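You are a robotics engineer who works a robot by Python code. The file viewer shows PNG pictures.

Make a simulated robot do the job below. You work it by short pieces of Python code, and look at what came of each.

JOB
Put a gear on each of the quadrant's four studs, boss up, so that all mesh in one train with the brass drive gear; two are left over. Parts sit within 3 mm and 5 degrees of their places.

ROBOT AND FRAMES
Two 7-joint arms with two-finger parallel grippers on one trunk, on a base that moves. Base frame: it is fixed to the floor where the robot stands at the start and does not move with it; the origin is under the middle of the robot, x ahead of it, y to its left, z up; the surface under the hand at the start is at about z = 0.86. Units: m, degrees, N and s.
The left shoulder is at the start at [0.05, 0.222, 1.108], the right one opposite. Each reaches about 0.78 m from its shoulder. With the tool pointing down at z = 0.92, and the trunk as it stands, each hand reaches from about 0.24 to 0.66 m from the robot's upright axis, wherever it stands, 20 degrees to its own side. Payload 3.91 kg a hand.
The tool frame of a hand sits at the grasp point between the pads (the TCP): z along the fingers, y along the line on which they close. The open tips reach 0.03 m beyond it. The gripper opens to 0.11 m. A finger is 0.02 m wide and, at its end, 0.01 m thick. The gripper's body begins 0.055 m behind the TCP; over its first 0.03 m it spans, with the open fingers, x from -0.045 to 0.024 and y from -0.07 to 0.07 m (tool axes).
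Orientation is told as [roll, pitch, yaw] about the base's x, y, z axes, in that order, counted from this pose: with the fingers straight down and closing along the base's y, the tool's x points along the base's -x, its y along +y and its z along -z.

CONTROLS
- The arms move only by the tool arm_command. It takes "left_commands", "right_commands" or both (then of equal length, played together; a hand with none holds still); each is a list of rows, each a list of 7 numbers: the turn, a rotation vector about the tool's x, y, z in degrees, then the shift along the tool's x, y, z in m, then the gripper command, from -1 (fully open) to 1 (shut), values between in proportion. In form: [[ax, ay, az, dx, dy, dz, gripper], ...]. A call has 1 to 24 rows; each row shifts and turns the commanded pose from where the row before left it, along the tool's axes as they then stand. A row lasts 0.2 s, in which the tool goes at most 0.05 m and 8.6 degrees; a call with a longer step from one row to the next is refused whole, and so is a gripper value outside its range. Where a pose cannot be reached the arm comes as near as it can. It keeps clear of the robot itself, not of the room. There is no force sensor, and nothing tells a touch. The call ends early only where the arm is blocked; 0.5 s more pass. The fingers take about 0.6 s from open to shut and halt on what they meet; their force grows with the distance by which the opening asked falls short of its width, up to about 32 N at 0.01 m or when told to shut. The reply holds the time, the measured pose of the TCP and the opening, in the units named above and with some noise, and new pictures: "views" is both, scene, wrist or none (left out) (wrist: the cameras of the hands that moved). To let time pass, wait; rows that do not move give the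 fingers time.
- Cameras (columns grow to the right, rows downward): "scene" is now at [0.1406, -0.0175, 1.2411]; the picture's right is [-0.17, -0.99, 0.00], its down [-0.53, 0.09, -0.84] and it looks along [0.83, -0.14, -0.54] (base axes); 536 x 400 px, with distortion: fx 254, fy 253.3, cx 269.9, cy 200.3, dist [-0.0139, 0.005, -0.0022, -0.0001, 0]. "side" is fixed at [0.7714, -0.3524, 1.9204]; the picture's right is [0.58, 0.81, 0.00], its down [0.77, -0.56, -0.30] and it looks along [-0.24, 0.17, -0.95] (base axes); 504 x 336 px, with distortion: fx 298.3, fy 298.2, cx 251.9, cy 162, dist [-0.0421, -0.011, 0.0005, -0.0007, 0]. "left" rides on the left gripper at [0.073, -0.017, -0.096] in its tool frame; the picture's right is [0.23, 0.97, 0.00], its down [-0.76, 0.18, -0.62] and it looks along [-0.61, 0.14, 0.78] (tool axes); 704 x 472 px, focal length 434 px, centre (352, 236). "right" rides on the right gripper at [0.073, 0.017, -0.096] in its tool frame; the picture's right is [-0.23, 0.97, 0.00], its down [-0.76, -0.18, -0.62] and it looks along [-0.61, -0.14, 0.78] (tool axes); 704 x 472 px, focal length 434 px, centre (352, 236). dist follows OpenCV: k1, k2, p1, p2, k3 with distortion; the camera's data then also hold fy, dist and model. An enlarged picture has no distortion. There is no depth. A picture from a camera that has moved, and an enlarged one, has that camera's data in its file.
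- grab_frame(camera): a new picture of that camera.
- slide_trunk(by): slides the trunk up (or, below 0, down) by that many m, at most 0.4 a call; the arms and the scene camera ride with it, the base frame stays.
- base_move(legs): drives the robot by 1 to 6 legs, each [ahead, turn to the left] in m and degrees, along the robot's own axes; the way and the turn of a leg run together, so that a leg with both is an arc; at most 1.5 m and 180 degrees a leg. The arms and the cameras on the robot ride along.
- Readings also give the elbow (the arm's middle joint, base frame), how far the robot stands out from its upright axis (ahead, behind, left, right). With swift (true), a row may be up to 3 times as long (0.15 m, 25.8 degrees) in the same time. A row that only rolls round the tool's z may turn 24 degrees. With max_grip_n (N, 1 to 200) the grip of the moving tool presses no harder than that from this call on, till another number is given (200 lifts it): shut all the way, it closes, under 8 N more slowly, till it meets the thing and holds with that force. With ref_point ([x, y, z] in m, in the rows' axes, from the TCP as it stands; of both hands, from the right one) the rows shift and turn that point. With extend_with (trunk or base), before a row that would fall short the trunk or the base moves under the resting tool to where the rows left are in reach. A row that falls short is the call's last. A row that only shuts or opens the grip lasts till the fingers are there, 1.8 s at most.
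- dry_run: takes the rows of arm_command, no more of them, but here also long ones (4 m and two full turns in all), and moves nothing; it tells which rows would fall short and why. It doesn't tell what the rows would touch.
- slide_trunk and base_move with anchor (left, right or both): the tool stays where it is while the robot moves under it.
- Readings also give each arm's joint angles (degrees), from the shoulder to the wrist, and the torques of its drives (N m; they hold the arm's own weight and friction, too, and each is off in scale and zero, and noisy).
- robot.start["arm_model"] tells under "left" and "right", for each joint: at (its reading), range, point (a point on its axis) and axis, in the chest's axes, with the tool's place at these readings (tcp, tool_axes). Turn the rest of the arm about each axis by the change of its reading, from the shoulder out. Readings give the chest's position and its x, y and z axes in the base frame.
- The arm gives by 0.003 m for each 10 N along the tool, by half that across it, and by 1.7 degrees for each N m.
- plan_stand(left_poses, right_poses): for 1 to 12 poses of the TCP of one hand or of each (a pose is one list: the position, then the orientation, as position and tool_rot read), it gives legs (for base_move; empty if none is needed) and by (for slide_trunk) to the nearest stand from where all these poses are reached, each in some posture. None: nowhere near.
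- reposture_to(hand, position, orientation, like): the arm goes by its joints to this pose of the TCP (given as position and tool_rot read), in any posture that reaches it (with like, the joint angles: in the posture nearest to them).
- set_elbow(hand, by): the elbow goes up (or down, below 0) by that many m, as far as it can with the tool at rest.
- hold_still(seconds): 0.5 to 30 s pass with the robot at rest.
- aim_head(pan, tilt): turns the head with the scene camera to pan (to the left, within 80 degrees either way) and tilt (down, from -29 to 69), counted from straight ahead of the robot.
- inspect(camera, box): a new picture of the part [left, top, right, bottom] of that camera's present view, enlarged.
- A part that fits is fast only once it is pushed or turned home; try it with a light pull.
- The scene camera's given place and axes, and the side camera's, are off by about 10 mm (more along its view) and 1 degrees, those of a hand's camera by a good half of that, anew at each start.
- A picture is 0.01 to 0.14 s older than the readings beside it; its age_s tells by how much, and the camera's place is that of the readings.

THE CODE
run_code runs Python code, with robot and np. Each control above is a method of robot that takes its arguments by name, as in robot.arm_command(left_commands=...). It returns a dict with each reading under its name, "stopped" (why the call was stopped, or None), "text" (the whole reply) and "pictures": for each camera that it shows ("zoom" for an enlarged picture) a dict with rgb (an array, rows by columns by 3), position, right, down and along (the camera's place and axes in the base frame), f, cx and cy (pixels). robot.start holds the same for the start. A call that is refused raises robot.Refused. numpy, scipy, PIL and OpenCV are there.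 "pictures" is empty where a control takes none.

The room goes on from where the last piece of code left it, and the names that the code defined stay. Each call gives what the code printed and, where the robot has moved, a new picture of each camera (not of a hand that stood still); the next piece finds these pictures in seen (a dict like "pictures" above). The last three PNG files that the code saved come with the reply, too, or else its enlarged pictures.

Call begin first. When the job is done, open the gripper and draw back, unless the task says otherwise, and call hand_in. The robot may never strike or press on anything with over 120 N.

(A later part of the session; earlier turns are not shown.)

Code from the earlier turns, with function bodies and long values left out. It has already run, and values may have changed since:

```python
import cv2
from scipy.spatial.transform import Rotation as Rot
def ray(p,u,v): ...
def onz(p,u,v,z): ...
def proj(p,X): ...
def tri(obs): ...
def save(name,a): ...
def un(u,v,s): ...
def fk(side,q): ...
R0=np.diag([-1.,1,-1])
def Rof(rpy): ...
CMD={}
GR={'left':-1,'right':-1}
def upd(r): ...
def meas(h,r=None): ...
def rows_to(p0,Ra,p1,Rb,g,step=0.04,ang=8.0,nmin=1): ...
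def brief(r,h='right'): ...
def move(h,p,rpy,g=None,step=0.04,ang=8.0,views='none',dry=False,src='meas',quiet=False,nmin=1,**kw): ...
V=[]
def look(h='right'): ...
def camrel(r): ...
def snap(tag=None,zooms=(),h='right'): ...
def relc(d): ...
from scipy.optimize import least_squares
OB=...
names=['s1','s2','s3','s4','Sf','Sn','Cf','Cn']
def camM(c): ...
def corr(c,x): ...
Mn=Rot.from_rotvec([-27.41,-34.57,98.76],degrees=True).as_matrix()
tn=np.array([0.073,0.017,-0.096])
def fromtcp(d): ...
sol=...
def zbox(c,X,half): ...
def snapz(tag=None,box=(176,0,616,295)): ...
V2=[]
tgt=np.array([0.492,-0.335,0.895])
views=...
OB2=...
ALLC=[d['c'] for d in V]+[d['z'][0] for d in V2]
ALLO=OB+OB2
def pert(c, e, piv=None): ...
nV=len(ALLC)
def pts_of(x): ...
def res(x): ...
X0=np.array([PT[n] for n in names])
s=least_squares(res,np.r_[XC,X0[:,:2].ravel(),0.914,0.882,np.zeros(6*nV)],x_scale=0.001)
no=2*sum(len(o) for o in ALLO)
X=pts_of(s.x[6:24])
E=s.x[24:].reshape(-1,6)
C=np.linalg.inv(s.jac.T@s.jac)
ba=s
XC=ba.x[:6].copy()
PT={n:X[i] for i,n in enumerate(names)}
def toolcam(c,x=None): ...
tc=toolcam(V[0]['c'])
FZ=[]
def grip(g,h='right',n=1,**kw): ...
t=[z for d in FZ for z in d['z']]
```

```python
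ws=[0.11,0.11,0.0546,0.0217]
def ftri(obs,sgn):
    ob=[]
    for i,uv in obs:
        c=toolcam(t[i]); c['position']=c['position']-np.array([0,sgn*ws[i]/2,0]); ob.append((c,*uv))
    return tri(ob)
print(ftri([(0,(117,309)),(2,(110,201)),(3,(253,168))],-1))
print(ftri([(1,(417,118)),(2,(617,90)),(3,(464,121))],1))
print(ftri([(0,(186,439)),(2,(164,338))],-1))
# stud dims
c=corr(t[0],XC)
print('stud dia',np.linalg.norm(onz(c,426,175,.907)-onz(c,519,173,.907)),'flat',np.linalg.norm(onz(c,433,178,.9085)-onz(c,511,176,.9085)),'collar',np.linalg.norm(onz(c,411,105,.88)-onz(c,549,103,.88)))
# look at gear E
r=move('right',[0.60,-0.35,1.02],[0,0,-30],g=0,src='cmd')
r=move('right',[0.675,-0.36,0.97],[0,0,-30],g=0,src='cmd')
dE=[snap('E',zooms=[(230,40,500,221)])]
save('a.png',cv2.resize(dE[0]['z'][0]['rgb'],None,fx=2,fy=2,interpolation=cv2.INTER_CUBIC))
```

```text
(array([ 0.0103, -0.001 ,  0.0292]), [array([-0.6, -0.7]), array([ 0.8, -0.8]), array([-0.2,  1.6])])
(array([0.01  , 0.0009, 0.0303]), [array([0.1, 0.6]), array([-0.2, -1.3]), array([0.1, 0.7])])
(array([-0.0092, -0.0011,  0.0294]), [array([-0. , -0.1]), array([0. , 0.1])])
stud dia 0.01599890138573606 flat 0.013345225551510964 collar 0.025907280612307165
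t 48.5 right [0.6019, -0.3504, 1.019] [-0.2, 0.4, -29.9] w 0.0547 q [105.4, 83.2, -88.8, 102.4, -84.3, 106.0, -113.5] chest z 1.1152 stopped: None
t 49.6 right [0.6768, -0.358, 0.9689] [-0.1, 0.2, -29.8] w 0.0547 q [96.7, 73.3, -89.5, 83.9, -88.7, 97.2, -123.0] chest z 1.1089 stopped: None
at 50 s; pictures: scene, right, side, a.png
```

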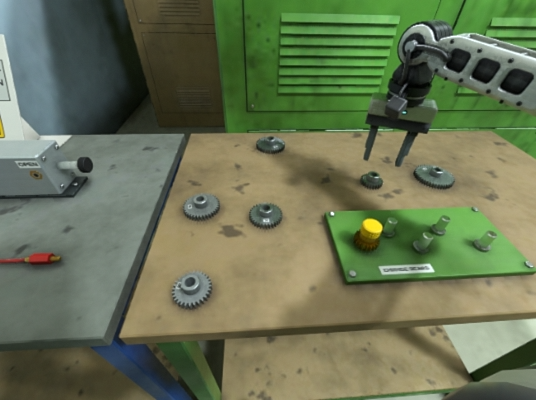

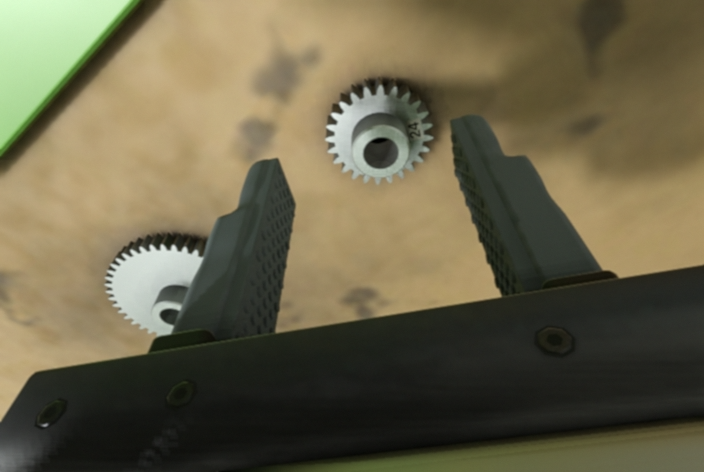

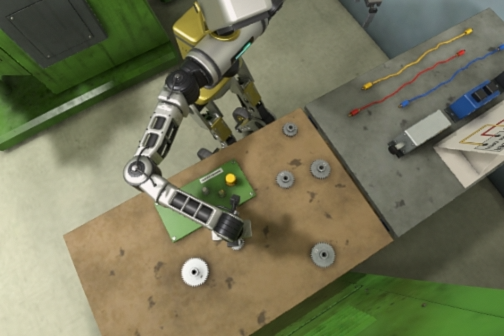

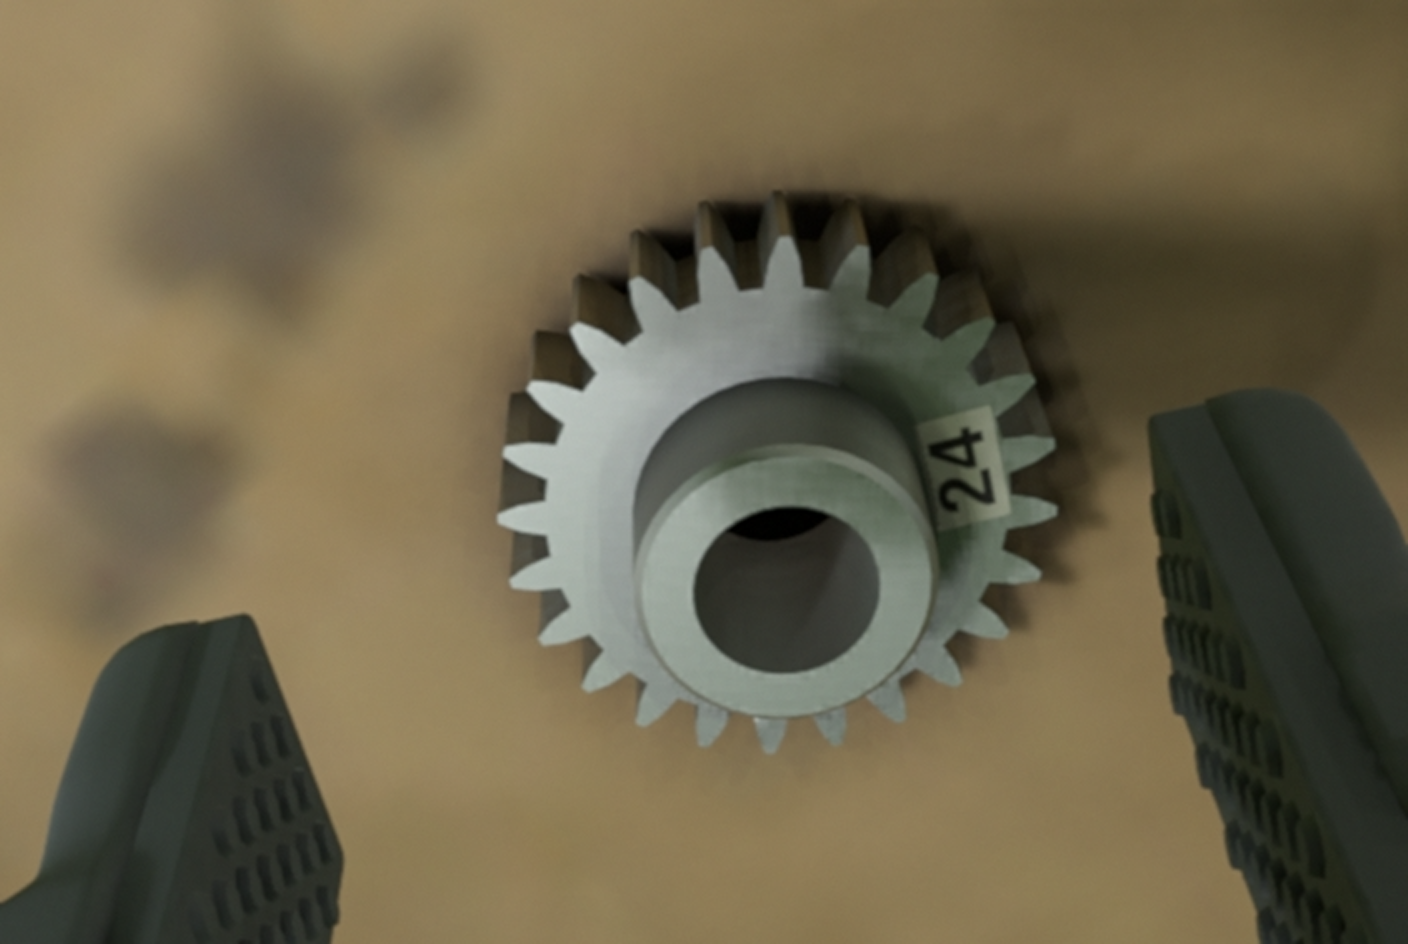

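```python
cE=corr(dE[0]['z'][0],XC)
tips=[(785,236),(861,246),(933,275),(992,319),(1034,377),(1055,443),(1057,511),(1040,576),(1007,633),(960,684),(902,721),(838,744),(769,752),(702,745),(640,723),(585,689),(540,640),(510,584),(498,520),(504,452),(529,386),(573,326),(634,279),(707,248)]
def circfit(P):
    A=np.c_[2*P[:,:2],np.ones(len(P))]; s=np.linalg.lstsq(A,(P[:,:2]**2).sum(1),rcond=None)[0]; r=np.sqrt(s[2]+s[0]**2+s[1]**2)
    return s[:2],r,np.std(np.linalg.norm(P[:,:2]-s[:2],axis=1))
for zz in (0.868,0.872,0.876):
    print(zz,circfit(np.array([onz(cE,*un(u,v,2),zz) for u,v in tips])))
bore=[(695,592),(880,585),(790,506),(783,673),(722,531),(856,531),(850,648),(720,650)]
boss=[(636,590),(939,578),(782,718),(792,443),(680,487),(900,486),(890,681),(678,682)]
for zz in (0.884,0.887,0.89,0.893):
    print(zz,circfit(np.array([onz(cE,*un(u,v,2),zz) for u,v in bore])),circfit(np.array([onz(cE,*un(u,v,2),zz-.001) for u,v in boss])))
for top,bot in [((785,236),(778,190)),((707,248),(705,201)),((573,326),(580,275))]:
    a=onz(cE,*un(*top,2),0.872); print([ (zz,(onz(cE,*un(*bot,2),zz)-a)[:2]*1000) for zz in (0.858,0.860,0.862)])
```

```text
0.868 (array([ 0.6995, -0.3704]), np.float64(0.026527792825120963), np.float64(5.728627971939003e-05))
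0.872 (array([ 0.6979, -0.3692]), np.float64(0.025990723465127305), np.float64(5.612648833424789e-05))
0.876 (array([ 0.6962, -0.3681]), np.float64(0.02545365410514199), np.float64(5.496669694913022e-05))
0.884 (array([ 0.6992, -0.3701]), np.float64(0.008307486650905305), np.float64(4.7449707913840956e-05)) (array([ 0.6993, -0.3701]), np.float64(0.013690985414603453), np.float64(0.00010636238362732641))
0.887 (array([ 0.6979, -0.3692]), np.float64(0.008170229106981794), np.float64(4.666573670299647e-05)) (array([ 0.698 , -0.3692]), np.float64(0.01346601986594777), np.float64(0.00010461467363670006))
0.89 (array([ 0.6965, -0.3682]), np.float64(0.008032971563050061), np.float64(4.5881765492156184e-05)) (array([ 0.6967, -0.3683]), np.float64(0.013241054317253044), np.float64(0.00010286696364612107))
0.893 (array([ 0.6952, -0.3673]), np.float64(0.00789571401909034), np.float64(4.5097794281371074e-05)) (array([ 0.6953, -0.3674]), np.float64(0.013016088768588684), np.float64(0.00010111925365547764))
[(0.858, array([ 0.7573, -0.4439])), (0.86, array([ 0.1656, -0.0788])), (0.862, array([-0.426 ,  0.2863]))]
[(0.858, array([ 0.7666, -0.3709])), (0.86, array([0.2115, 0.0474])), (0.862, array([-0.3437,  0.4657]))]
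[(0.858, array([ 0.8251, -0.2057])), (0.86, array([0.2971, 0.3385])), (0.862, array([-0.2309,  0.8827]))]
at 50 s; pictures: none, as the robot has not moved
```

```python
from scipy.ndimage import map_coordinates, gaussian_filter
def prep(c,sig=0.7):
    if 'F' not in c:
        a=np.sqrt(c['rgb'].astype(np.float32)+4)*16
        c['F']=[gaussian_filter(a[...,k],sig) for k in range(3)]
    return c['F']
def samp(F,uv):
    return np.stack([map_coordinates(f,[uv[...,1]-.5,uv[...,0]-.5],order=1,mode='nearest') for f in F],-1)
def circ(cx,cy,z,r,n=40):
    a=np.arange(n)*2*np.pi/n
    return np.c_[cx+r*np.cos(a),cy+r*np.sin(a),np.full(n,z)],np.c_[-np.sin(a),np.cos(a),np.zeros(n)]
def seg(a,b,n=12):
    a=np.array(a);b=np.array(b);s=np.linspace(0.1,0.9,n)[:,None]; return a+(b-a)*s,np.tile((b-a)/np.linalg.norm(b-a),(n,1))
TT=[0.0025]
def teeth(N,tt=None,dr=0.0):
    tt=TT[0] if tt is None else tt
    rp=N*1e-3; rb=rp*np.cos(np.radians(20)); inv=lambda a:np.tan(a)-a
    half=lambda r: tt/2/rp+inv(np.radians(20))-inv(np.arccos(np.minimum(rb/r,1)))
    P=[];T=[]
    for sg in (-1,1):
        for r in rp+np.array([-0.0009,-0.0002,0.0005,0.0012]):
            f=lambda r:np.array([r*np.cos(sg*half(r)),r*np.sin(sg*half(r)),0]); P.append(f(r)); d=f(r+1e-5)-f(r-1e-5); T.append(d/np.linalg.norm(d))
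    rr=rp-0.0025+dr
    for a in (np.pi/N*0.88,np.pi/N*1.12):
        P.append([rr*np.cos(a),rr*np.sin(a),0]);T.append([-np.sin(a),np.cos(a),0])
    P.append([rp+0.002,0,0]);T.append([0,1,0])
    P=np.array(P);T=np.array(T); Rs=Rot.from_euler('z',np.arange(N)[:,None]*2*np.pi/N).as_matrix()
    return np.einsum('nij,kj->nki',Rs,P).reshape(-1,3),np.einsum('nij,kj->nki',Rs,T).reshape(-1,3)
def hid_cyl(o,P,cx,cy,r,z0,z1):
    # is segment P->o blocked by vertical cylinder
    d=o-P; dz=np.where(abs(d[:,2])<1e-9,1e-9,d[:,2])
    ta=np.clip((z0-P[:,2])/dz,0,1); tb=np.clip((z1-P[:,2])/dz,0,1); lo=np.minimum(ta,tb);hi=np.maximum(ta,tb)
    q=P[:,:2]-[cx,cy]; ts=np.clip(-(q*d[:,:2]).sum(1)/((d[:,:2]**2).sum(1)+1e-12),lo,hi)
    return (np.linalg.norm(q+d[:,:2]*ts[:,None],axis=1)<r)&(hi-lo>2e-3)
def hid_box(o,P,lo,hi):
    d=o-P; d=np.where(abs(d)<1e-9,1e-9,d); t0=(np.array(lo)-P)/d;t1=(np.array(hi)-P)/d
    a=np.minimum(t0,t1).max(1);b=np.maximum(t0,t1).min(1); return (b>np.maximum(a,0))&(a<1)
def toolpose(c):
    # tool pose implied by a corrected hand camera
    tc=toolcam(c); R=camM(c)@camM(tc).T; return c['position']-R@tc['position'],R
def hid_hand(c,P,w,hand=None):
    p,R=toolpose(c) if hand is None else hand
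    Q=(P-p)@R; o=(c['position']-p)@R; m=np.zeros(len(P),bool)
    for s in (-1,1):
        for lo,hi in (([-.0125,w/2-.001,-.06],[.0125,w/2+.012,.032]),([-.0135,w/2,-.06],[.0135,w/2+.02,.014])):
            l=np.array(lo);h=np.array(hi)
            if s<0: l[1],h[1]=-hi[1],-lo[1]
            m|=hid_box(o,Q,l,h)
    m|=hid_box(o,Q,[-.05,-.09,-.09],[.026,.09,-.052])
    return m
def p2(c,P,T):
    uv=proj(c,P); t=proj(c,P+T*1e-4)-uv; t/=np.linalg.norm(t,axis=1,keepdims=True)+1e-12
    return uv,np.c_[-t[:,1],t[:,0]]
def inimg(c,uv,m=3):
    H,W=c['rgb'].shape[:2]; return (uv[:,0]>m)&(uv[:,0]<W-m)&(uv[:,1]>m)&(uv[:,1]<H-m)
def search(F,uv,n,rng):
    s=np.arange(-rng-.5,rng+.51,0.25); S=samp(F,uv[:,None,:]+n[:,None,:]*s[None,:,None])
    g=np.linalg.norm(S[:,4:]-S[:,:-4],axis=2); s=s[2:-2]
    pk=(g[:,1:-1]>=g[:,:-2])&(g[:,1:-1]>=g[:,2:])
    sc=np.where(pk,np.sqrt(g[:,1:-1])*np.exp(-.5*(s[1:-1]/(0.8*rng))**2),0); i=sc.argmax(1)+1; k=np.arange(len(i))
    w=np.clip(g-0.6*g[k,i][:,None],0,None)*(abs(s[None]-s[i][:,None])<1.3)
    off=(w*s).sum(1)/(w.sum(1)+1e-9)
    return uv+n*off[:,None],np.where(sc.max(1)>0,g[k,i],0)
def score(F,uv,n):
    return np.minimum(np.linalg.norm(samp(F,uv+n*.7)-samp(F,uv-n*.7),axis=1),40)
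def draw(c,uvs,s=2,cols=((255,0,0),(0,255,255),(255,0,255),(0,0,255))):
    a=cv2.resize(c['rgb'],None,fx=s,fy=s,interpolation=cv2.INTER_CUBIC).copy()
    for uv,col in zip(uvs,cols):
        for u,v in uv:
            if abs(u)<5000 and abs(v)<5000: cv2.circle(a,(int((u*s-.5)*16),int((v*s-.5)*16)),16,col,-1,cv2.LINE_AA,4)
    return a
GD=dict(hb=0.015,rb=0.00817,rf=0.0127)
def gearmodel(N,tt=None,dr=0,hb=None,rb=None,rf=None):
    hb=hb or GD['hb'];rb=rb or GD['rb'];rf=rf or GD['rf']
    parts=[teeth(N,tt,dr),circ(0,0,hb,rb,60)]
    return np.vstack([p[0] for p in parts]),np.vstack([p[1] for p in parts])
def gR(x): return Rot.from_rotvec([x[3],x[4],0]).as_matrix()@Rot.from_euler('z',x[5]).as_matrix()
def gvis(c,x,Pl,w,extra=None,hand=None):
    R=gR(x); P=Pl@R.T+x[:3]; o=(c['position']-x[:3])@R
    m=~(hid_cyl(o,Pl,0,0,0.0142,0,0.015)&(Pl[:,2]<0.001))
    if w is not None: m&=~hid_hand(c,P,w,hand)
    if extra is not None: m&=~extra(c,P)
    return m&inimg(c,proj(c,P))
def fitgear(c,N,x0,w=None,srch=0.003,sig=(1,1,0.002,0.02,0.02,1),extra=None,phase=True,hand=None,zs=(0,)):
    F=prep(c); Pl,Tl=gearmodel(N); x=np.array(x0,float); xp=x.copy()
    pxm=c['f']/np.linalg.norm(x[:3]-c['position'])
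    if srch>0:
        m=gvis(c,x,Pl,w,extra,hand); best=(-1,None); Fb=[gaussian_filter(f,max(0.5,0.00025*pxm)) for f in F]
        gs=np.arange(-srch,srch+1e-9,0.0005); D=np.array([[a,b,zz] for a in gs for b in gs for zz in zs])
        for ph in (np.arange(10)*2*np.pi/N/10 if phase else [0]):
            y=x.copy(); y[5]+=ph; R=gR(y); m=gvis(c,y,Pl,w,extra,hand); P=Pl[m]@R.T+x[:3]; uv,n=p2(c,P,Tl[m]@R.T)
            UV=proj(c,(P[None]+D[:,None]).reshape(-1,3)); sc=score(Fb,UV,np.tile(n,(len(D),1))).reshape(len(D),-1).mean(1)
            if sc.max()>best[0]: y[:3]+=D[sc.argmax()]; best=(sc.max(),y)
        x=best[1]
    for rng in (0.0007,0.0005,0.0004,0.0004):
        m=gvis(c,x,Pl,w,extra,hand); R=gR(x); uv,n=p2(c,Pl[m]@R.T+x[:3],Tl[m]@R.T); q,g=search(F,uv,n,max(1.5,rng*pxm)); wt=np.clip((g-4)/16,0,1)
        def f(y):
            e=((proj(c,Pl[m]@gR(y).T+y[:3])-q)*n).sum(1)*wt/0.5
            return np.r_[np.sign(e)*np.sqrt(np.log1p(e*e))*0.5,(y-xp)/np.array(sig)]
        s=least_squares(f,x,x_scale=[1e-3]*3+[1e-2]*3); x=s.x
    e=((proj(c,Pl[m]@gR(x).T+x[:3])-q)*n).sum(1)
    info=dict(n=int((wt>.5).sum()),of=int(m.sum()),mad=float(np.median(abs(e[wt>.5]))),uv=proj(c,Pl[m]@gR(x).T+x[:3]),q=q,nn=n,wt=wt,m=m)
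    return x,info
def pg(x,N,info=None): print('gear',N,'xyz mm',(x[:3]*1000).round(2),'tilt',np.degrees(x[3:5]).round(2),'phase',round(np.degrees(x[5])%(360/N),2),'' if info is None else (info['n'],info['of'],round(info['mad'],2)))
xE,inf=fitgear(cE,24,[0.698,-0.369,0.872,0,0,0],w=0.0547); pg(xE,24,inf)
m=inf['m']
def f(y):
    Pl,_=gearmodel(24,y[6],y[7],y[8],y[9]); 
    return np.r_[((proj(cE,Pl[m]@gR(y).T+y[:3])-inf['q'])*inf['nn']).sum(1)*inf['wt'],y[3:5]/0.002]
s=least_squares(f,np.r_[xE,0.0025,0,0.015,0.00817],loss='soft_l1',f_scale=0.3,x_scale=1e-3); print(s.x*1000)
save('a.png',draw(cE,[inf['uv']]))
```

```text
gear 24 xyz mm [ 697.57 -369.01  872.95] tilt [-0.2  -0.11] phase 2.82 (290, 310, 0.23)
[ 697.7159 -369.1095  872.6232   -1.2138    0.0747   49.5408    2.6274
    0.0652   14.9524    8.1271]
at 50 s; pictures: a.png
```

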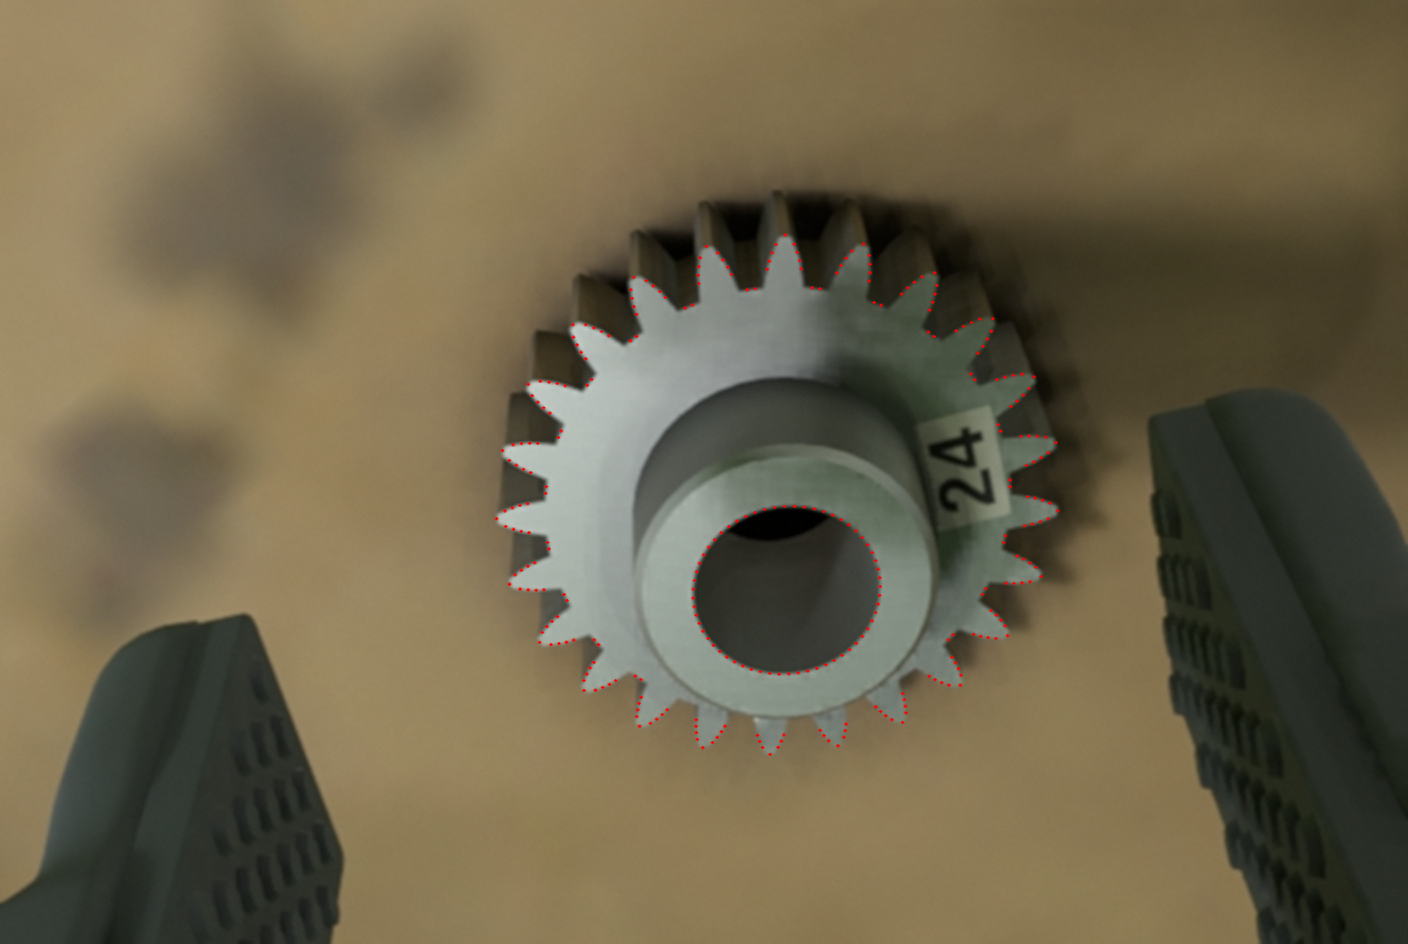

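```python
TT[0]=0.00257
Eba=ba.x[24:].reshape(-1,6)
CC=[pert(corr(ALLC[i],XC),Eba[i]) for i in range(nV)]
K,e=tri([(CC[7],56,179),(CC[12],514,37),(CC[13],555,102),(CC[1],504,106)]); print(K,e)
print('knob flat',np.linalg.norm(onz(CC[13],497,110,K[2])-onz(CC[13],613,94,K[2])),'outer',np.linalg.norm(onz(CC[7],1,172,K[2]-.002)-onz(CC[7],112,182,K[2]-.002)))
def knobhid(c,P): return hid_cyl(c['position'],P,K[0],K[1],0.018,0.905,K[2])|hid_cyl(c['position'],P,K[0],K[1],0.0145,0.8925,0.91)|(P[:,2]>0.9)
for i,c in [(7,CC[7]),(13,CC[13]),(14,CC[14]),(1,CC[1]),(6,CC[6])]:
    xd,inf=fitgear(c,20,[K[0],K[1],0.892,0,0,0],w=0.11,srch=0.002,sig=(.001,.001,.001,.002,.002,1),extra=knobhid); pg(xd,20,inf)
c=corr(t[1],XC); xd,inf=fitgear(c,20,[K[0],K[1],0.892,0,0,0],w=0.11,srch=0.002,sig=(.001,.001,.001,.002,.002,1),extra=knobhid); pg(xd,20,inf)
save('a.png',draw(c,[inf['uv'],proj(c,circ(K[0],K[1],K[2],0.015)[0]),proj(c,circ(K[0],K[1],K[2]-.002,0.017)[0])]))
```

```text
[ 0.5133 -0.2618  0.9207] [array([ 0.9, -1.3]), array([-0.8, -1.4]), array([-1.1,  4.1]), array([ 1.7, -1.3])]
knob flat 0.030107243583770885 outer 0.03314263266942928
gear 20 xyz mm [ 513.41 -262.26  893.27] tilt [0.01 0.  ] phase 12.5 (118, 125, 0.2)
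gear 20 xyz mm [ 512.57 -261.81  892.66] tilt [-0. -0.] phase 12.62 (91, 103, 0.17)
gear 20 xyz mm [ 512.65 -262.17  893.08] tilt [ 0.   -0.01] phase 12.57 (105, 114, 0.17)
gear 20 xyz mm [ 513.43 -262.36  892.98] tilt [ 0.   -0.01] phase 12.56 (127, 130, 0.27)
gear 20 xyz mm [ 513.57 -262.19  893.32] tilt [0.01 0.  ] phase 12.5 (112, 123, 0.32)
gear 20 xyz mm [ 513.12 -262.59  892.5 ] tilt [-0.   -0.01] phase 12.65 (113, 115, 0.1)
at 50 s; pictures: a.png
```

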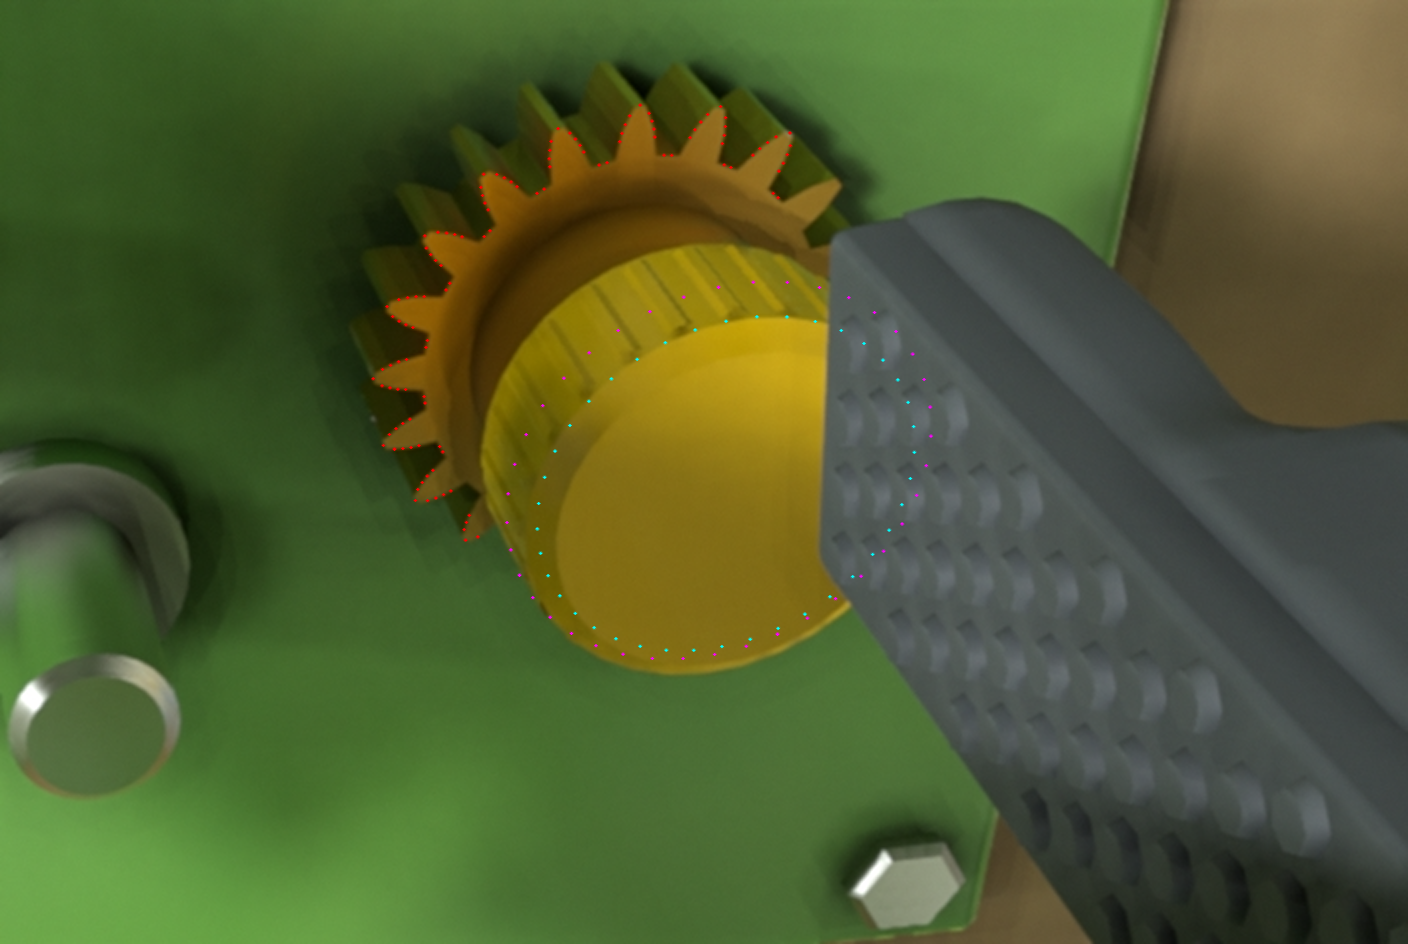

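```python
PN=['s1x','s1y','s2x','s2y','s3x','s3y','s4x','s4y','dx','dy','dph','zp','zc','zt','zd','lx','ly','la','lw','lh','zk','rk','rt','rc','rs','ch']
lc=np.mean([PT[n] for n in names[4:]],0)
PM=np.r_[np.array([PT[n][:2] for n in names[:4]]).ravel(),0.5131,-0.2622,np.radians(12.57),0.8752,0.8805,0.9085,0.8928,lc[0],lc[1],np.arctan2(*(PT['Cf']-PT['Sf'])[[1,0]]),0.09,0.0157,0.9243,0.0143,0.00665,0.013,0.008,0.00135]
TP,TTn=teeth(20)
def platemodel(pm):
    d=dict(zip(PN,pm)); parts=[];tag=[]
    def add(p,t): parts.append(p); tag.extend([t]*len(p[0]))
    for k in range(4):
        x,y=pm[2*k:2*k+2]
        add(circ(x,y,d['zt'],d['rt'],24),'t%d'%(k+1)); add(circ(x,y,d['zt']-d['ch'],d['rs'],24),'o%d'%(k+1)); add(circ(x,y,d['zc'],d['rc'],36),'c%d'%(k+1))
    u=np.array([np.cos(d['la']),np.sin(d['la']),0]);v=np.array([-u[1],u[0],0]);o=np.array([d['lx'],d['ly'],d['zp']])
    cs=[o+u*a*d['lw']/2+v*b*d['lh']/2 for a,b in ((-1,-1),(1,-1),(1,1),(-1,1))]
    for k in range(4): add(seg(cs[k],cs[(k+1)%4],(24,12)[k%2]),'L')
    R=Rot.from_euler('z',d['dph']).as_matrix(); add((TP@R.T+[d['dx'],d['dy'],d['zd']],TTn@R.T),'D')
    add(circ(d['dx'],d['dy'],d['zk'],d['rk'],36),'K')
    return np.vstack([p[0] for p in parts]),np.vstack([p[1] for p in parts]),np.array(tag)
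def platehid(c,P,pm=None):
    pm=PM if pm is None else pm
    d=dict(zip(PN,pm)); o=c['position']; m=np.zeros(len(P),bool)
    low=P[:,2]<d['zt']-0.004
    for k in range(4):
        m|=hid_cyl(o,P,*pm[2*k:2*k+2],0.0088,d['zc'],d['zt'])&low
    m|=(hid_cyl(o,P,d['dx'],d['dy'],0.0172,0.906,d['zk'])|hid_cyl(o,P,d['dx'],d['dy'],0.0145,d['zd'],0.91))&(P[:,2]<d['zk']-0.001)
    return m
def platevis(c,P,tag,w,pm=None,extra=None,hand=None):
    m=~platehid(c,P,pm)&inimg(c,proj(c,P))
    if w is not None: m&=~hid_hand(c,P,w,hand)
    pm=PM if pm is None else pm
    for k in range(4):  # far side of the chamfer: edges merge, use flat edge near side + outer edge all round only if well separated
        rel=P[:,:2]-pm[2*k:2*k+2]; v=c['position']-P; cosv=(rel*v[:,:2]).sum(1)/(np.linalg.norm(rel,axis=1)*v[:,2])
        m&=~((tag=='t%d'%(k+1))&(cosv<-0.15))
        m&=~((tag=='o%d'%(k+1))&(cosv<-0.95))
    if extra is not None: m&=~extra(c,P)
    return m
BC=list(ALLC)+[t[0],t[1]]; BI=list(range(nV))+[nV,nV]; nP=nV+1
EE=np.vstack([Eba,np.zeros(6)])
npm=len(PM)
xx=np.r_[XC,PM,EE.ravel()]
fing=[(toolcam,t[i],sg,ws[i],uv) for i,sg,uv in [(0,-1,(117,309)),(2,-1,(110,201)),(3,-1,(253,168)),(1,1,(417,118)),(2,1,(617,90)),(3,1,(464,121))]]
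for c in BC: prep(c)
import time; t0=time.time()
def camof(x,i): return pert(corr(BC[i],x[:6]),x[6+npm+6*BI[i]:12+npm+6*BI[i]])
for it,rng in enumerate((0.0012,0.0008,0.0006,0.0005)):
    P,T,tag=platemodel(xx[6:6+npm]); M=[]
    for i in range(len(BC)):
        c=camof(xx,i); m=platevis(c,P,tag,0.11,xx[6:6+npm]); uv,n=p2(c,P[m],T[m]); q,g=search(BC[i]['F'],uv,n,max(1.5,rng*c['f']/0.23))
        wt=np.clip((g-4)/16,0,1)*np.where(tag[m]=='D',0.5,1); M.append((m,q,n,wt))
    def resv(x,i,P):
        m,q,n,wt=M[i]; return ((proj(camof(x,i),P[m])-q)*n).sum(1)*wt
    def prior(x):
        E=x[6+npm:].reshape(-1,6)
        fr=np.concatenate([proj(toolcam(c,x[:6]),[0.0099,sg*(w/2+0.001),0.0298])[0]-uv for _,c,sg,w,uv in fing])/6
        return np.r_[x[:3]/0.005,x[3:6]/0.01,(E[:,:3]/0.0006).ravel(),(E[:,3:]/0.002).ravel(),fr,(x[6:6+npm]-PM)/0.01]
    for gn in range(3):
        P=platemodel(xx[6:6+npm])[0]; h=1e-6
        Ps=[platemodel(xx[6:6+npm]+h*np.eye(npm)[j])[0] for j in range(npm)]
        r0=prior(xx); J=np.array([(prior(xx+h*e)-r0)/h for e in np.eye(len(xx))]).T; H=J.T@J; b=J.T@r0; alle=[]
        for i in range(len(BC)):
            r0=resv(xx,i,P); idx=list(range(6))+list(range(6,6+npm))+list(range(6+npm+6*BI[i],12+npm+6*BI[i]))
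            J=np.array([((resv(xx,i,Ps[j-6]) if 6<=j<6+npm else resv(xx+h*np.eye(len(xx))[j],i,P))-r0)/h for j in idx]).T
            W=1/(1+(r0/0.4)**2)/0.8**2; H[np.ix_(idx,idx)]+=J.T@(J*W[:,None]); b[idx]+=J.T@(W*r0); alle+=list(r0[M[i][3]>0.4])
        xx=xx-np.linalg.solve(H,b)
    print(it,np.median(np.abs(alle)),time.time()-t0)
print(xx[:3]*1000,np.degrees(xx[3:6]))
print({k:round(v*1000,2) for k,v in zip(PN,xx[6:6+npm])})
S=np.r_[xx[14:16],xx[6:14]].reshape(5,2); print(np.linalg.norm(np.diff(S,axis=0),axis=1)*1000)
E=xx[6+npm:].reshape(-1,6); print(np.c_[E[:,:3]*1000,np.degrees(E[:,3:])].round(2))
P,T,tag=platemodel(xx[6:6+npm])
save('a.png',draw(camof(xx,13),[proj(camof(xx,13),P[M[13][0]])]))
save('b.png',draw(camof(xx,7),[proj(camof(xx,7),P[M[7][0]])]))
```

```text
0 0.1938947170091101 1.209540843963623
1 0.14245136415307358 2.222238540649414
2 0.1358218083214363 3.211441993713379
3 0.13160045115018165 4.192197799682617
[-5.9855  2.6941  1.2685] [-0.2085  0.2153  0.3006]
{'s1x': np.float64(531.57), 's1y': np.float64(-314.69), 's2x': np.float64(489.17), 's2y': np.float64(-356.25), 's3x': np.float64(522.22), 's3y': np.float64(-414.9), 's4x': np.float64(475.85), 's4y': np.float64(-469.01), 'dx': np.float64(513.15), 'dy': np.float64(-262.42), 'dph': np.float64(216.71), 'zp': np.float64(875.09), 'zc': np.float64(880.28), 'zt': np.float64(910.11), 'zd': np.float64(892.17), 'lx': np.float64(452.95), 'ly': np.float64(-308.25), 'la': np.float64(1473.77), 'lw': np.float64(89.55), 'lh': np.float64(16.19), 'zk': np.float64(924.91), 'rk': np.float64(13.9), 'rt': np.float64(6.51), 'rc': np.float64(13.02), 'rs': np.float64(7.93), 'ch': np.float64(1.71)}
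[55.422  59.3757 67.319  71.2667]
[[ 0.37  0.41 -0.64  0.03 -0.03  0.06]
 [-0.25 -0.56 -0.35 -0.06  0.03  0.04]
 [ 0.06 -0.17  0.29 -0.   -0.01  0.06]
 [ 0.07 -0.1   0.23  0.01 -0.03  0.02]
 [-0.02 -0.35  0.    0.01 -0.03 -0.06]
 [ 0.54 -0.22 -0.73 -0.02 -0.09 -0.01]
 [-0.15 -0.8  -0.82 -0.06  0.01  0.01]
 [-0.01  0.86 -0.32  0.07  0.05 -0.03]
 [-1.05  0.92 -0.05  0.03  0.08 -0.03]
 [-0.24 -0.33  0.36  0.    0.06  0.02]
 [-0.16  0.9  -0.27  0.05 -0.02 -0.  ]
 [ 0.56 -0.11  0.07 -0.07  0.01 -0.07]
 [ 0.75  0.06  0.7  -0.05 -0.02  0.01]
 [-0.13 -0.87  0.51  0.    0.   -0.02]
 [-0.22  0.14  0.55  0.02  0.01  0.  ]
 [-0.12  0.21  0.45  0.04  0.06 -0.01]]
at 50 s; pictures: a.png, b.png
```

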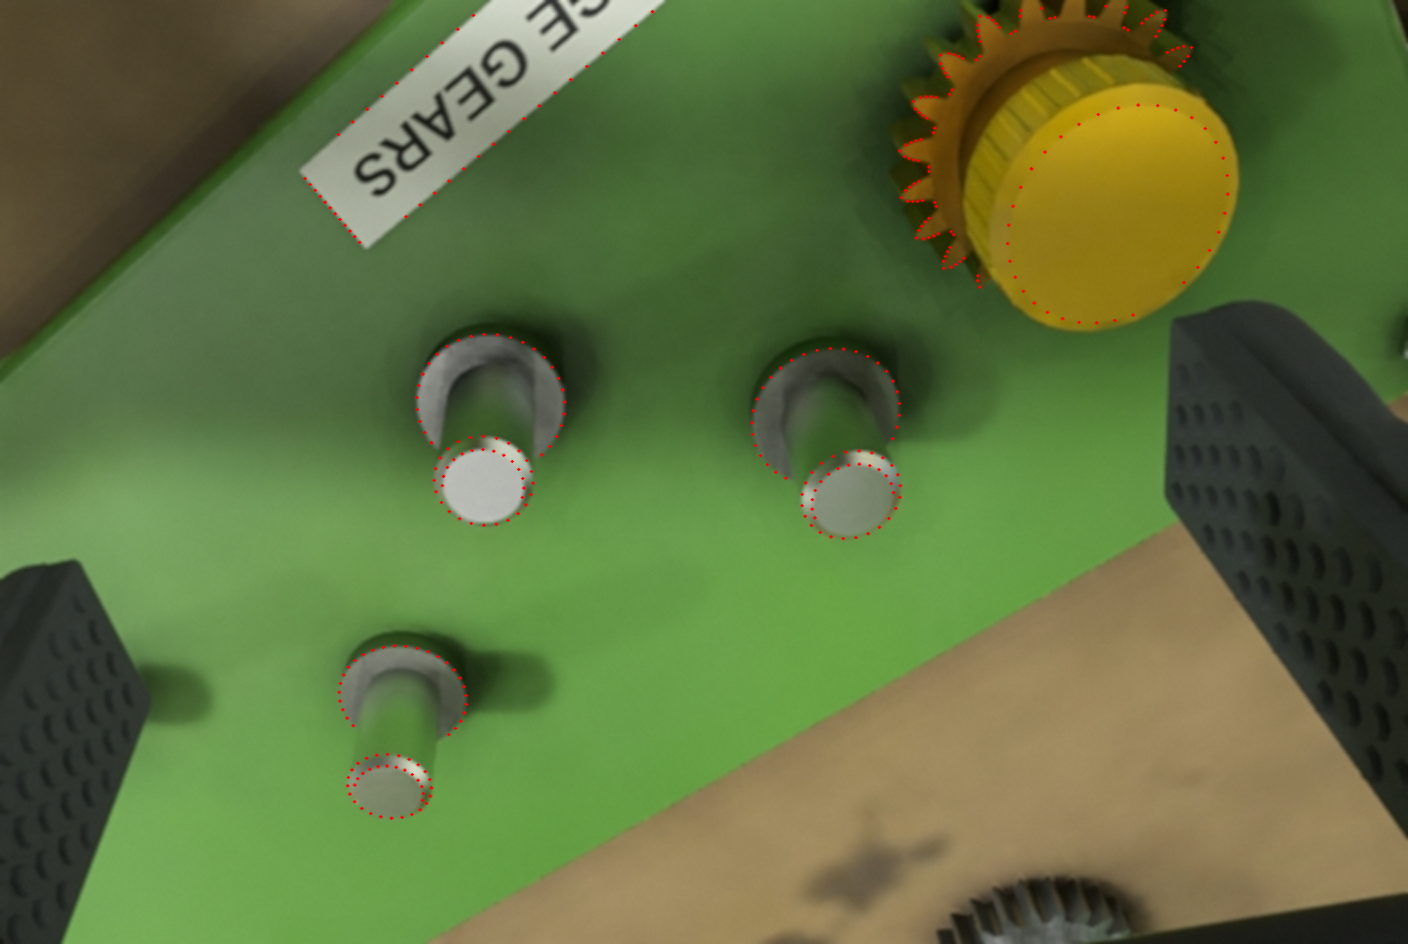

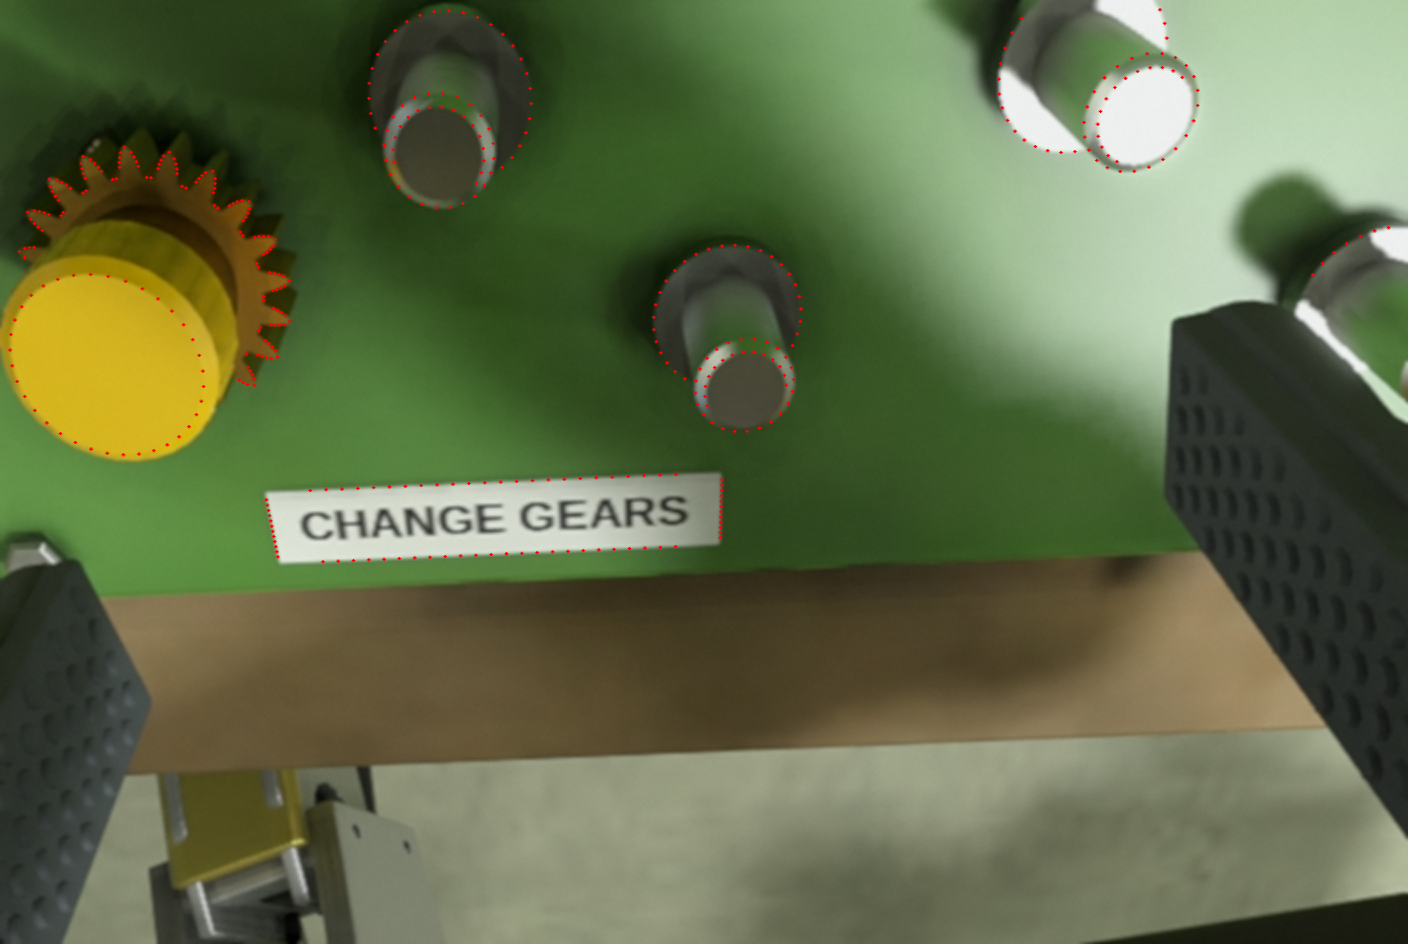

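```python
def prep(c,sig=0.7):
    if 'F' not in c or c.get('Fv')!=2:
        a=c['rgb'].astype(np.float32)*1.3
        c['F']=[gaussian_filter(a[...,k],sig) for k in range(3)]; c['Fv']=2
    return c['F']
for c in BC: prep(c)
PM=xx[6:6+npm].copy()
def runba(xx,fix):
    for it,rng in enumerate((0.0007,0.0006,0.0005)):
        P,T,tag=platemodel(xx[6:6+npm]); M=[]
        for i in range(len(BC)):
            c=camof(xx,i); m=platevis(c,P,tag,0.11,xx[6:6+npm]); uv,n=p2(c,P[m],T[m]); q,g=search(BC[i]['F'],uv,n,max(1.5,rng*c['f']/0.23))
            wt=np.clip((g-4)/16,0,1)*np.where(tag[m]=='D',0.35,1); M.append((m,q,n,wt))
        def resv(x,i,P):
            m,q,n,wt=M[i]; return ((proj(camof(x,i),P[m])-q)*n).sum(1)*wt
        def prior(x):
            E=x[6+npm:].reshape(-1,6); S=np.r_[x[14:16],x[6:14]].reshape(5,2)
            fr=np.concatenate([proj(toolcam(c,x[:6]),[0.0099,sg*(w/2+0.001),0.0298])[0]-uv for _,c,sg,w,uv in fing])/6
            return np.r_[x[:3]/0.005,x[3:6]/0.01,(E[:,:3]/0.0006).ravel(),(E[:,3:]/0.002).ravel(),fr,(x[6:6+npm]-PM)/0.01,fix*(np.linalg.norm(np.diff(S,axis=0),axis=1)-[.056,.06,.068,.072])/0.00003]
        for gn in range(3):
            P=platemodel(xx[6:6+npm])[0]; h=1e-6
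            Ps=[platemodel(xx[6:6+npm]+h*np.eye(npm)[j])[0] for j in range(npm)]
            r0=prior(xx); J=np.array([(prior(xx+h*e)-r0)/h for e in np.eye(len(xx))]).T; H=J.T@J; b=J.T@r0; alle=[]
            for i in range(len(BC)):
                r0=resv(xx,i,P); idx=list(range(6))+list(range(6,6+npm))+list(range(6+npm+6*BI[i],12+npm+6*BI[i]))
                J=np.array([((resv(xx,i,Ps[j-6]) if 6<=j<6+npm else resv(xx+h*np.eye(len(xx))[j],i,P))-r0)/h for j in idx]).T
                W=1/(1+(r0/0.4)**2)/0.8**2; H[np.ix_(idx,idx)]+=J.T@(J*W[:,None]); b[idx]+=J.T@(W*r0); alle+=list(r0[M[i][3]>0.4])
            xx=xx-np.linalg.solve(H,b)
    print('med',np.median(np.abs(alle)),'prior cost',(prior(xx)**2).sum(),xx[:3]*1000,np.degrees(xx[3:6]))
    print({k:float(round(v*1000,2)) for k,v in zip(PN,xx[6:6+npm])})
    S=np.r_[xx[14:16],xx[6:14]].reshape(5,2); print(np.linalg.norm(np.diff(S,axis=0),axis=1)*1000)
    return xx
x1=runba(xx.copy(),0); x2=runba(x1.copy(),1)
for x in (x1,x2):
    cE=corr(dE[0]['z'][0],x[:6]); xE,inf=fitgear(cE,24,[0.698,-0.369,0.872,0,0,0],w=0.0547); pg(xE,24,inf)
    m=inf['m']
    def f(y):
        Pl,_=gearmodel(24,y[6],y[7],y[8],y[9]); 
        return np.r_[((proj(cE,Pl[m]@gR(y).T+y[:3])-inf['q'])*inf['nn']).sum(1)*inf['wt'],y[3:5]/0.002]
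    s=least_squares(f,np.r_[xE,0.0025,0,0.015,0.00817],loss='soft_l1',f_scale=0.3,x_scale=1e-3); print(s.x*1000)
```

```text
med 0.12637561603456085 prior cost 39.471675312441924 [-5.9772  2.7652  0.8238] [-0.2089  0.2024  0.3214]
{'s1x': 531.7, 's1y': -314.67, 's2x': 489.16, 's2y': -356.34, 's3x': 522.29, 's3y': -415.15, 's4x': 475.77, 's4y': -469.4, 'dx': 513.25, 'dy': -262.23, 'dph': 216.47, 'zp': 874.85, 'zc': 880.08, 'zt': 909.96, 'zd': 891.99, 'lx': 452.87, 'ly': -308.17, 'la': 1473.24, 'lw': 89.67, 'lh': 16.14, 'zk': 924.9, 'rk': 13.91, 'rt': 6.49, 'rc': 13.0, 'rs': 7.94, 'ch': 1.62}
[55.5856 59.5514 67.5021 71.4598]
med 0.1264044510564864 prior cost 38.78709863577393 [-6.0212  2.9451 -0.313 ] [-0.2073  0.1973  0.3256]
{'s1x': 532.01, 's1y': -314.58, 's2x': 489.15, 's2y': -356.55, 's3x': 522.51, 's3y': -415.8, 's4x': 475.64, 's4y': -470.45, 'dx': 513.41, 'dy': -261.77, 'dph': 216.65, 'zp': 874.12, 'zc': 879.38, 'zt': 909.48, 'zd': 891.33, 'lx': 452.6, 'ly': -308.03, 'la': 1473.16, 'lw': 90.33, 'lh': 16.26, 'zk': 924.55, 'rk': 14.01, 'rt': 6.53, 'rc': 13.1, 'rs': 8.0, 'ch': 1.63}
[55.9925 59.9914 67.9977 71.9958]
gear 24 xyz mm [ 698.06 -369.25  871.49] tilt [0.1  0.14] phase 2.71 (310, 310, 0.13)
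[ 698.1649 -369.3158  871.2485    0.9901    1.3406   47.2492    2.5816
    0.0565   15.0309    8.1658]
gear 24 xyz mm [ 697.61 -368.91  872.48] tilt [0.1  0.14] phase 2.7 (310, 310, 0.13)
[ 697.7066 -368.9715  872.2479    0.9904    1.3827   47.1344    2.5816
    0.0566   15.0307    8.1659]
at 50 s; pictures: none, as the robot has not moved
```

```python
XC=x2[:6].copy(); PM=x2[6:6+npm].copy(); PD=dict(zip(PN,PM)); GD['rb']=0.00818
STUD={k+1:PM[2*k:2*k+2].copy() for k in range(4)}
def mv(p,yaw,g=None,**kw): return move('right',p,[0,0,yaw],g=g,src='cmd',**kw)
def gearlook(N,xy,z=0.8725,srch=0.008,half=None,show='a.png',ph=None,sig=(1,1,0.002,0.02,0.02,1)):
    d=snap(); c=corr(d['c'],XC); X=np.r_[xy,z]
    half=half or (N+2)*1e-3*1.15*c['f']/np.linalg.norm(X-c['position'])+8
    zc=robot.inspect(camera='right',box=zbox(d['c'],X,min(half,235)))['pictures']['zoom']; d['z'].append(zc)
    cz=corr(zc,XC); w=d['r']['right_grip_width']
    x,inf=fitgear(cz,N,[*X,0,0,ph or 0],w=w,srch=srch,sig=sig,phase=ph is None); pg(x,N,inf)
    p,R=toolpose(cz); print(' in tool mm',(R.T@(x[:3]-p)*1000).round(2),'axis in tool deg',np.degrees(R.T@gR(x)[:,2])[:2].round(2),'tool(cam)',p,'cmd',CMD['right'][0],'read',d['tcp'][0])
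    if show: save(show,draw(cz,[inf['uv']]))
    d['x']=x; d['tool']=(p,R); return d
r=mv([0.66,-0.30,1.0],-20,quiet=True)
r=mv([0.655,0.03,1.0],0,quiet=True)
r=mv([0.655,0.03,0.965],0,g=0.1)
dB=gearlook(36,[0.665,0.03],srch=0.012,half=125)
```

```text
t 53.9 right [0.6571, 0.0286, 0.9637] [-0.3, 0.0, 0.0] w 0.0497 q [94.4, 19.4, -88.8, 70.9, -87.1, 94.1, -111.8] chest z 1.1102 stopped: None
gear 36 xyz mm [664.46  30.83 872.07] tilt [0.1  0.21] phase 0.42 (419, 424, 0.13)
 in tool mm [-6.68  3.26 91.42] axis in tool deg [-0.23 -0.33] tool(cam) [0.6577 0.0279 0.9635] cmd [0.655 0.03  0.965] read [0.6571 0.0285 0.9638]
at 54 s; pictures: scene, right, side, a.png
```

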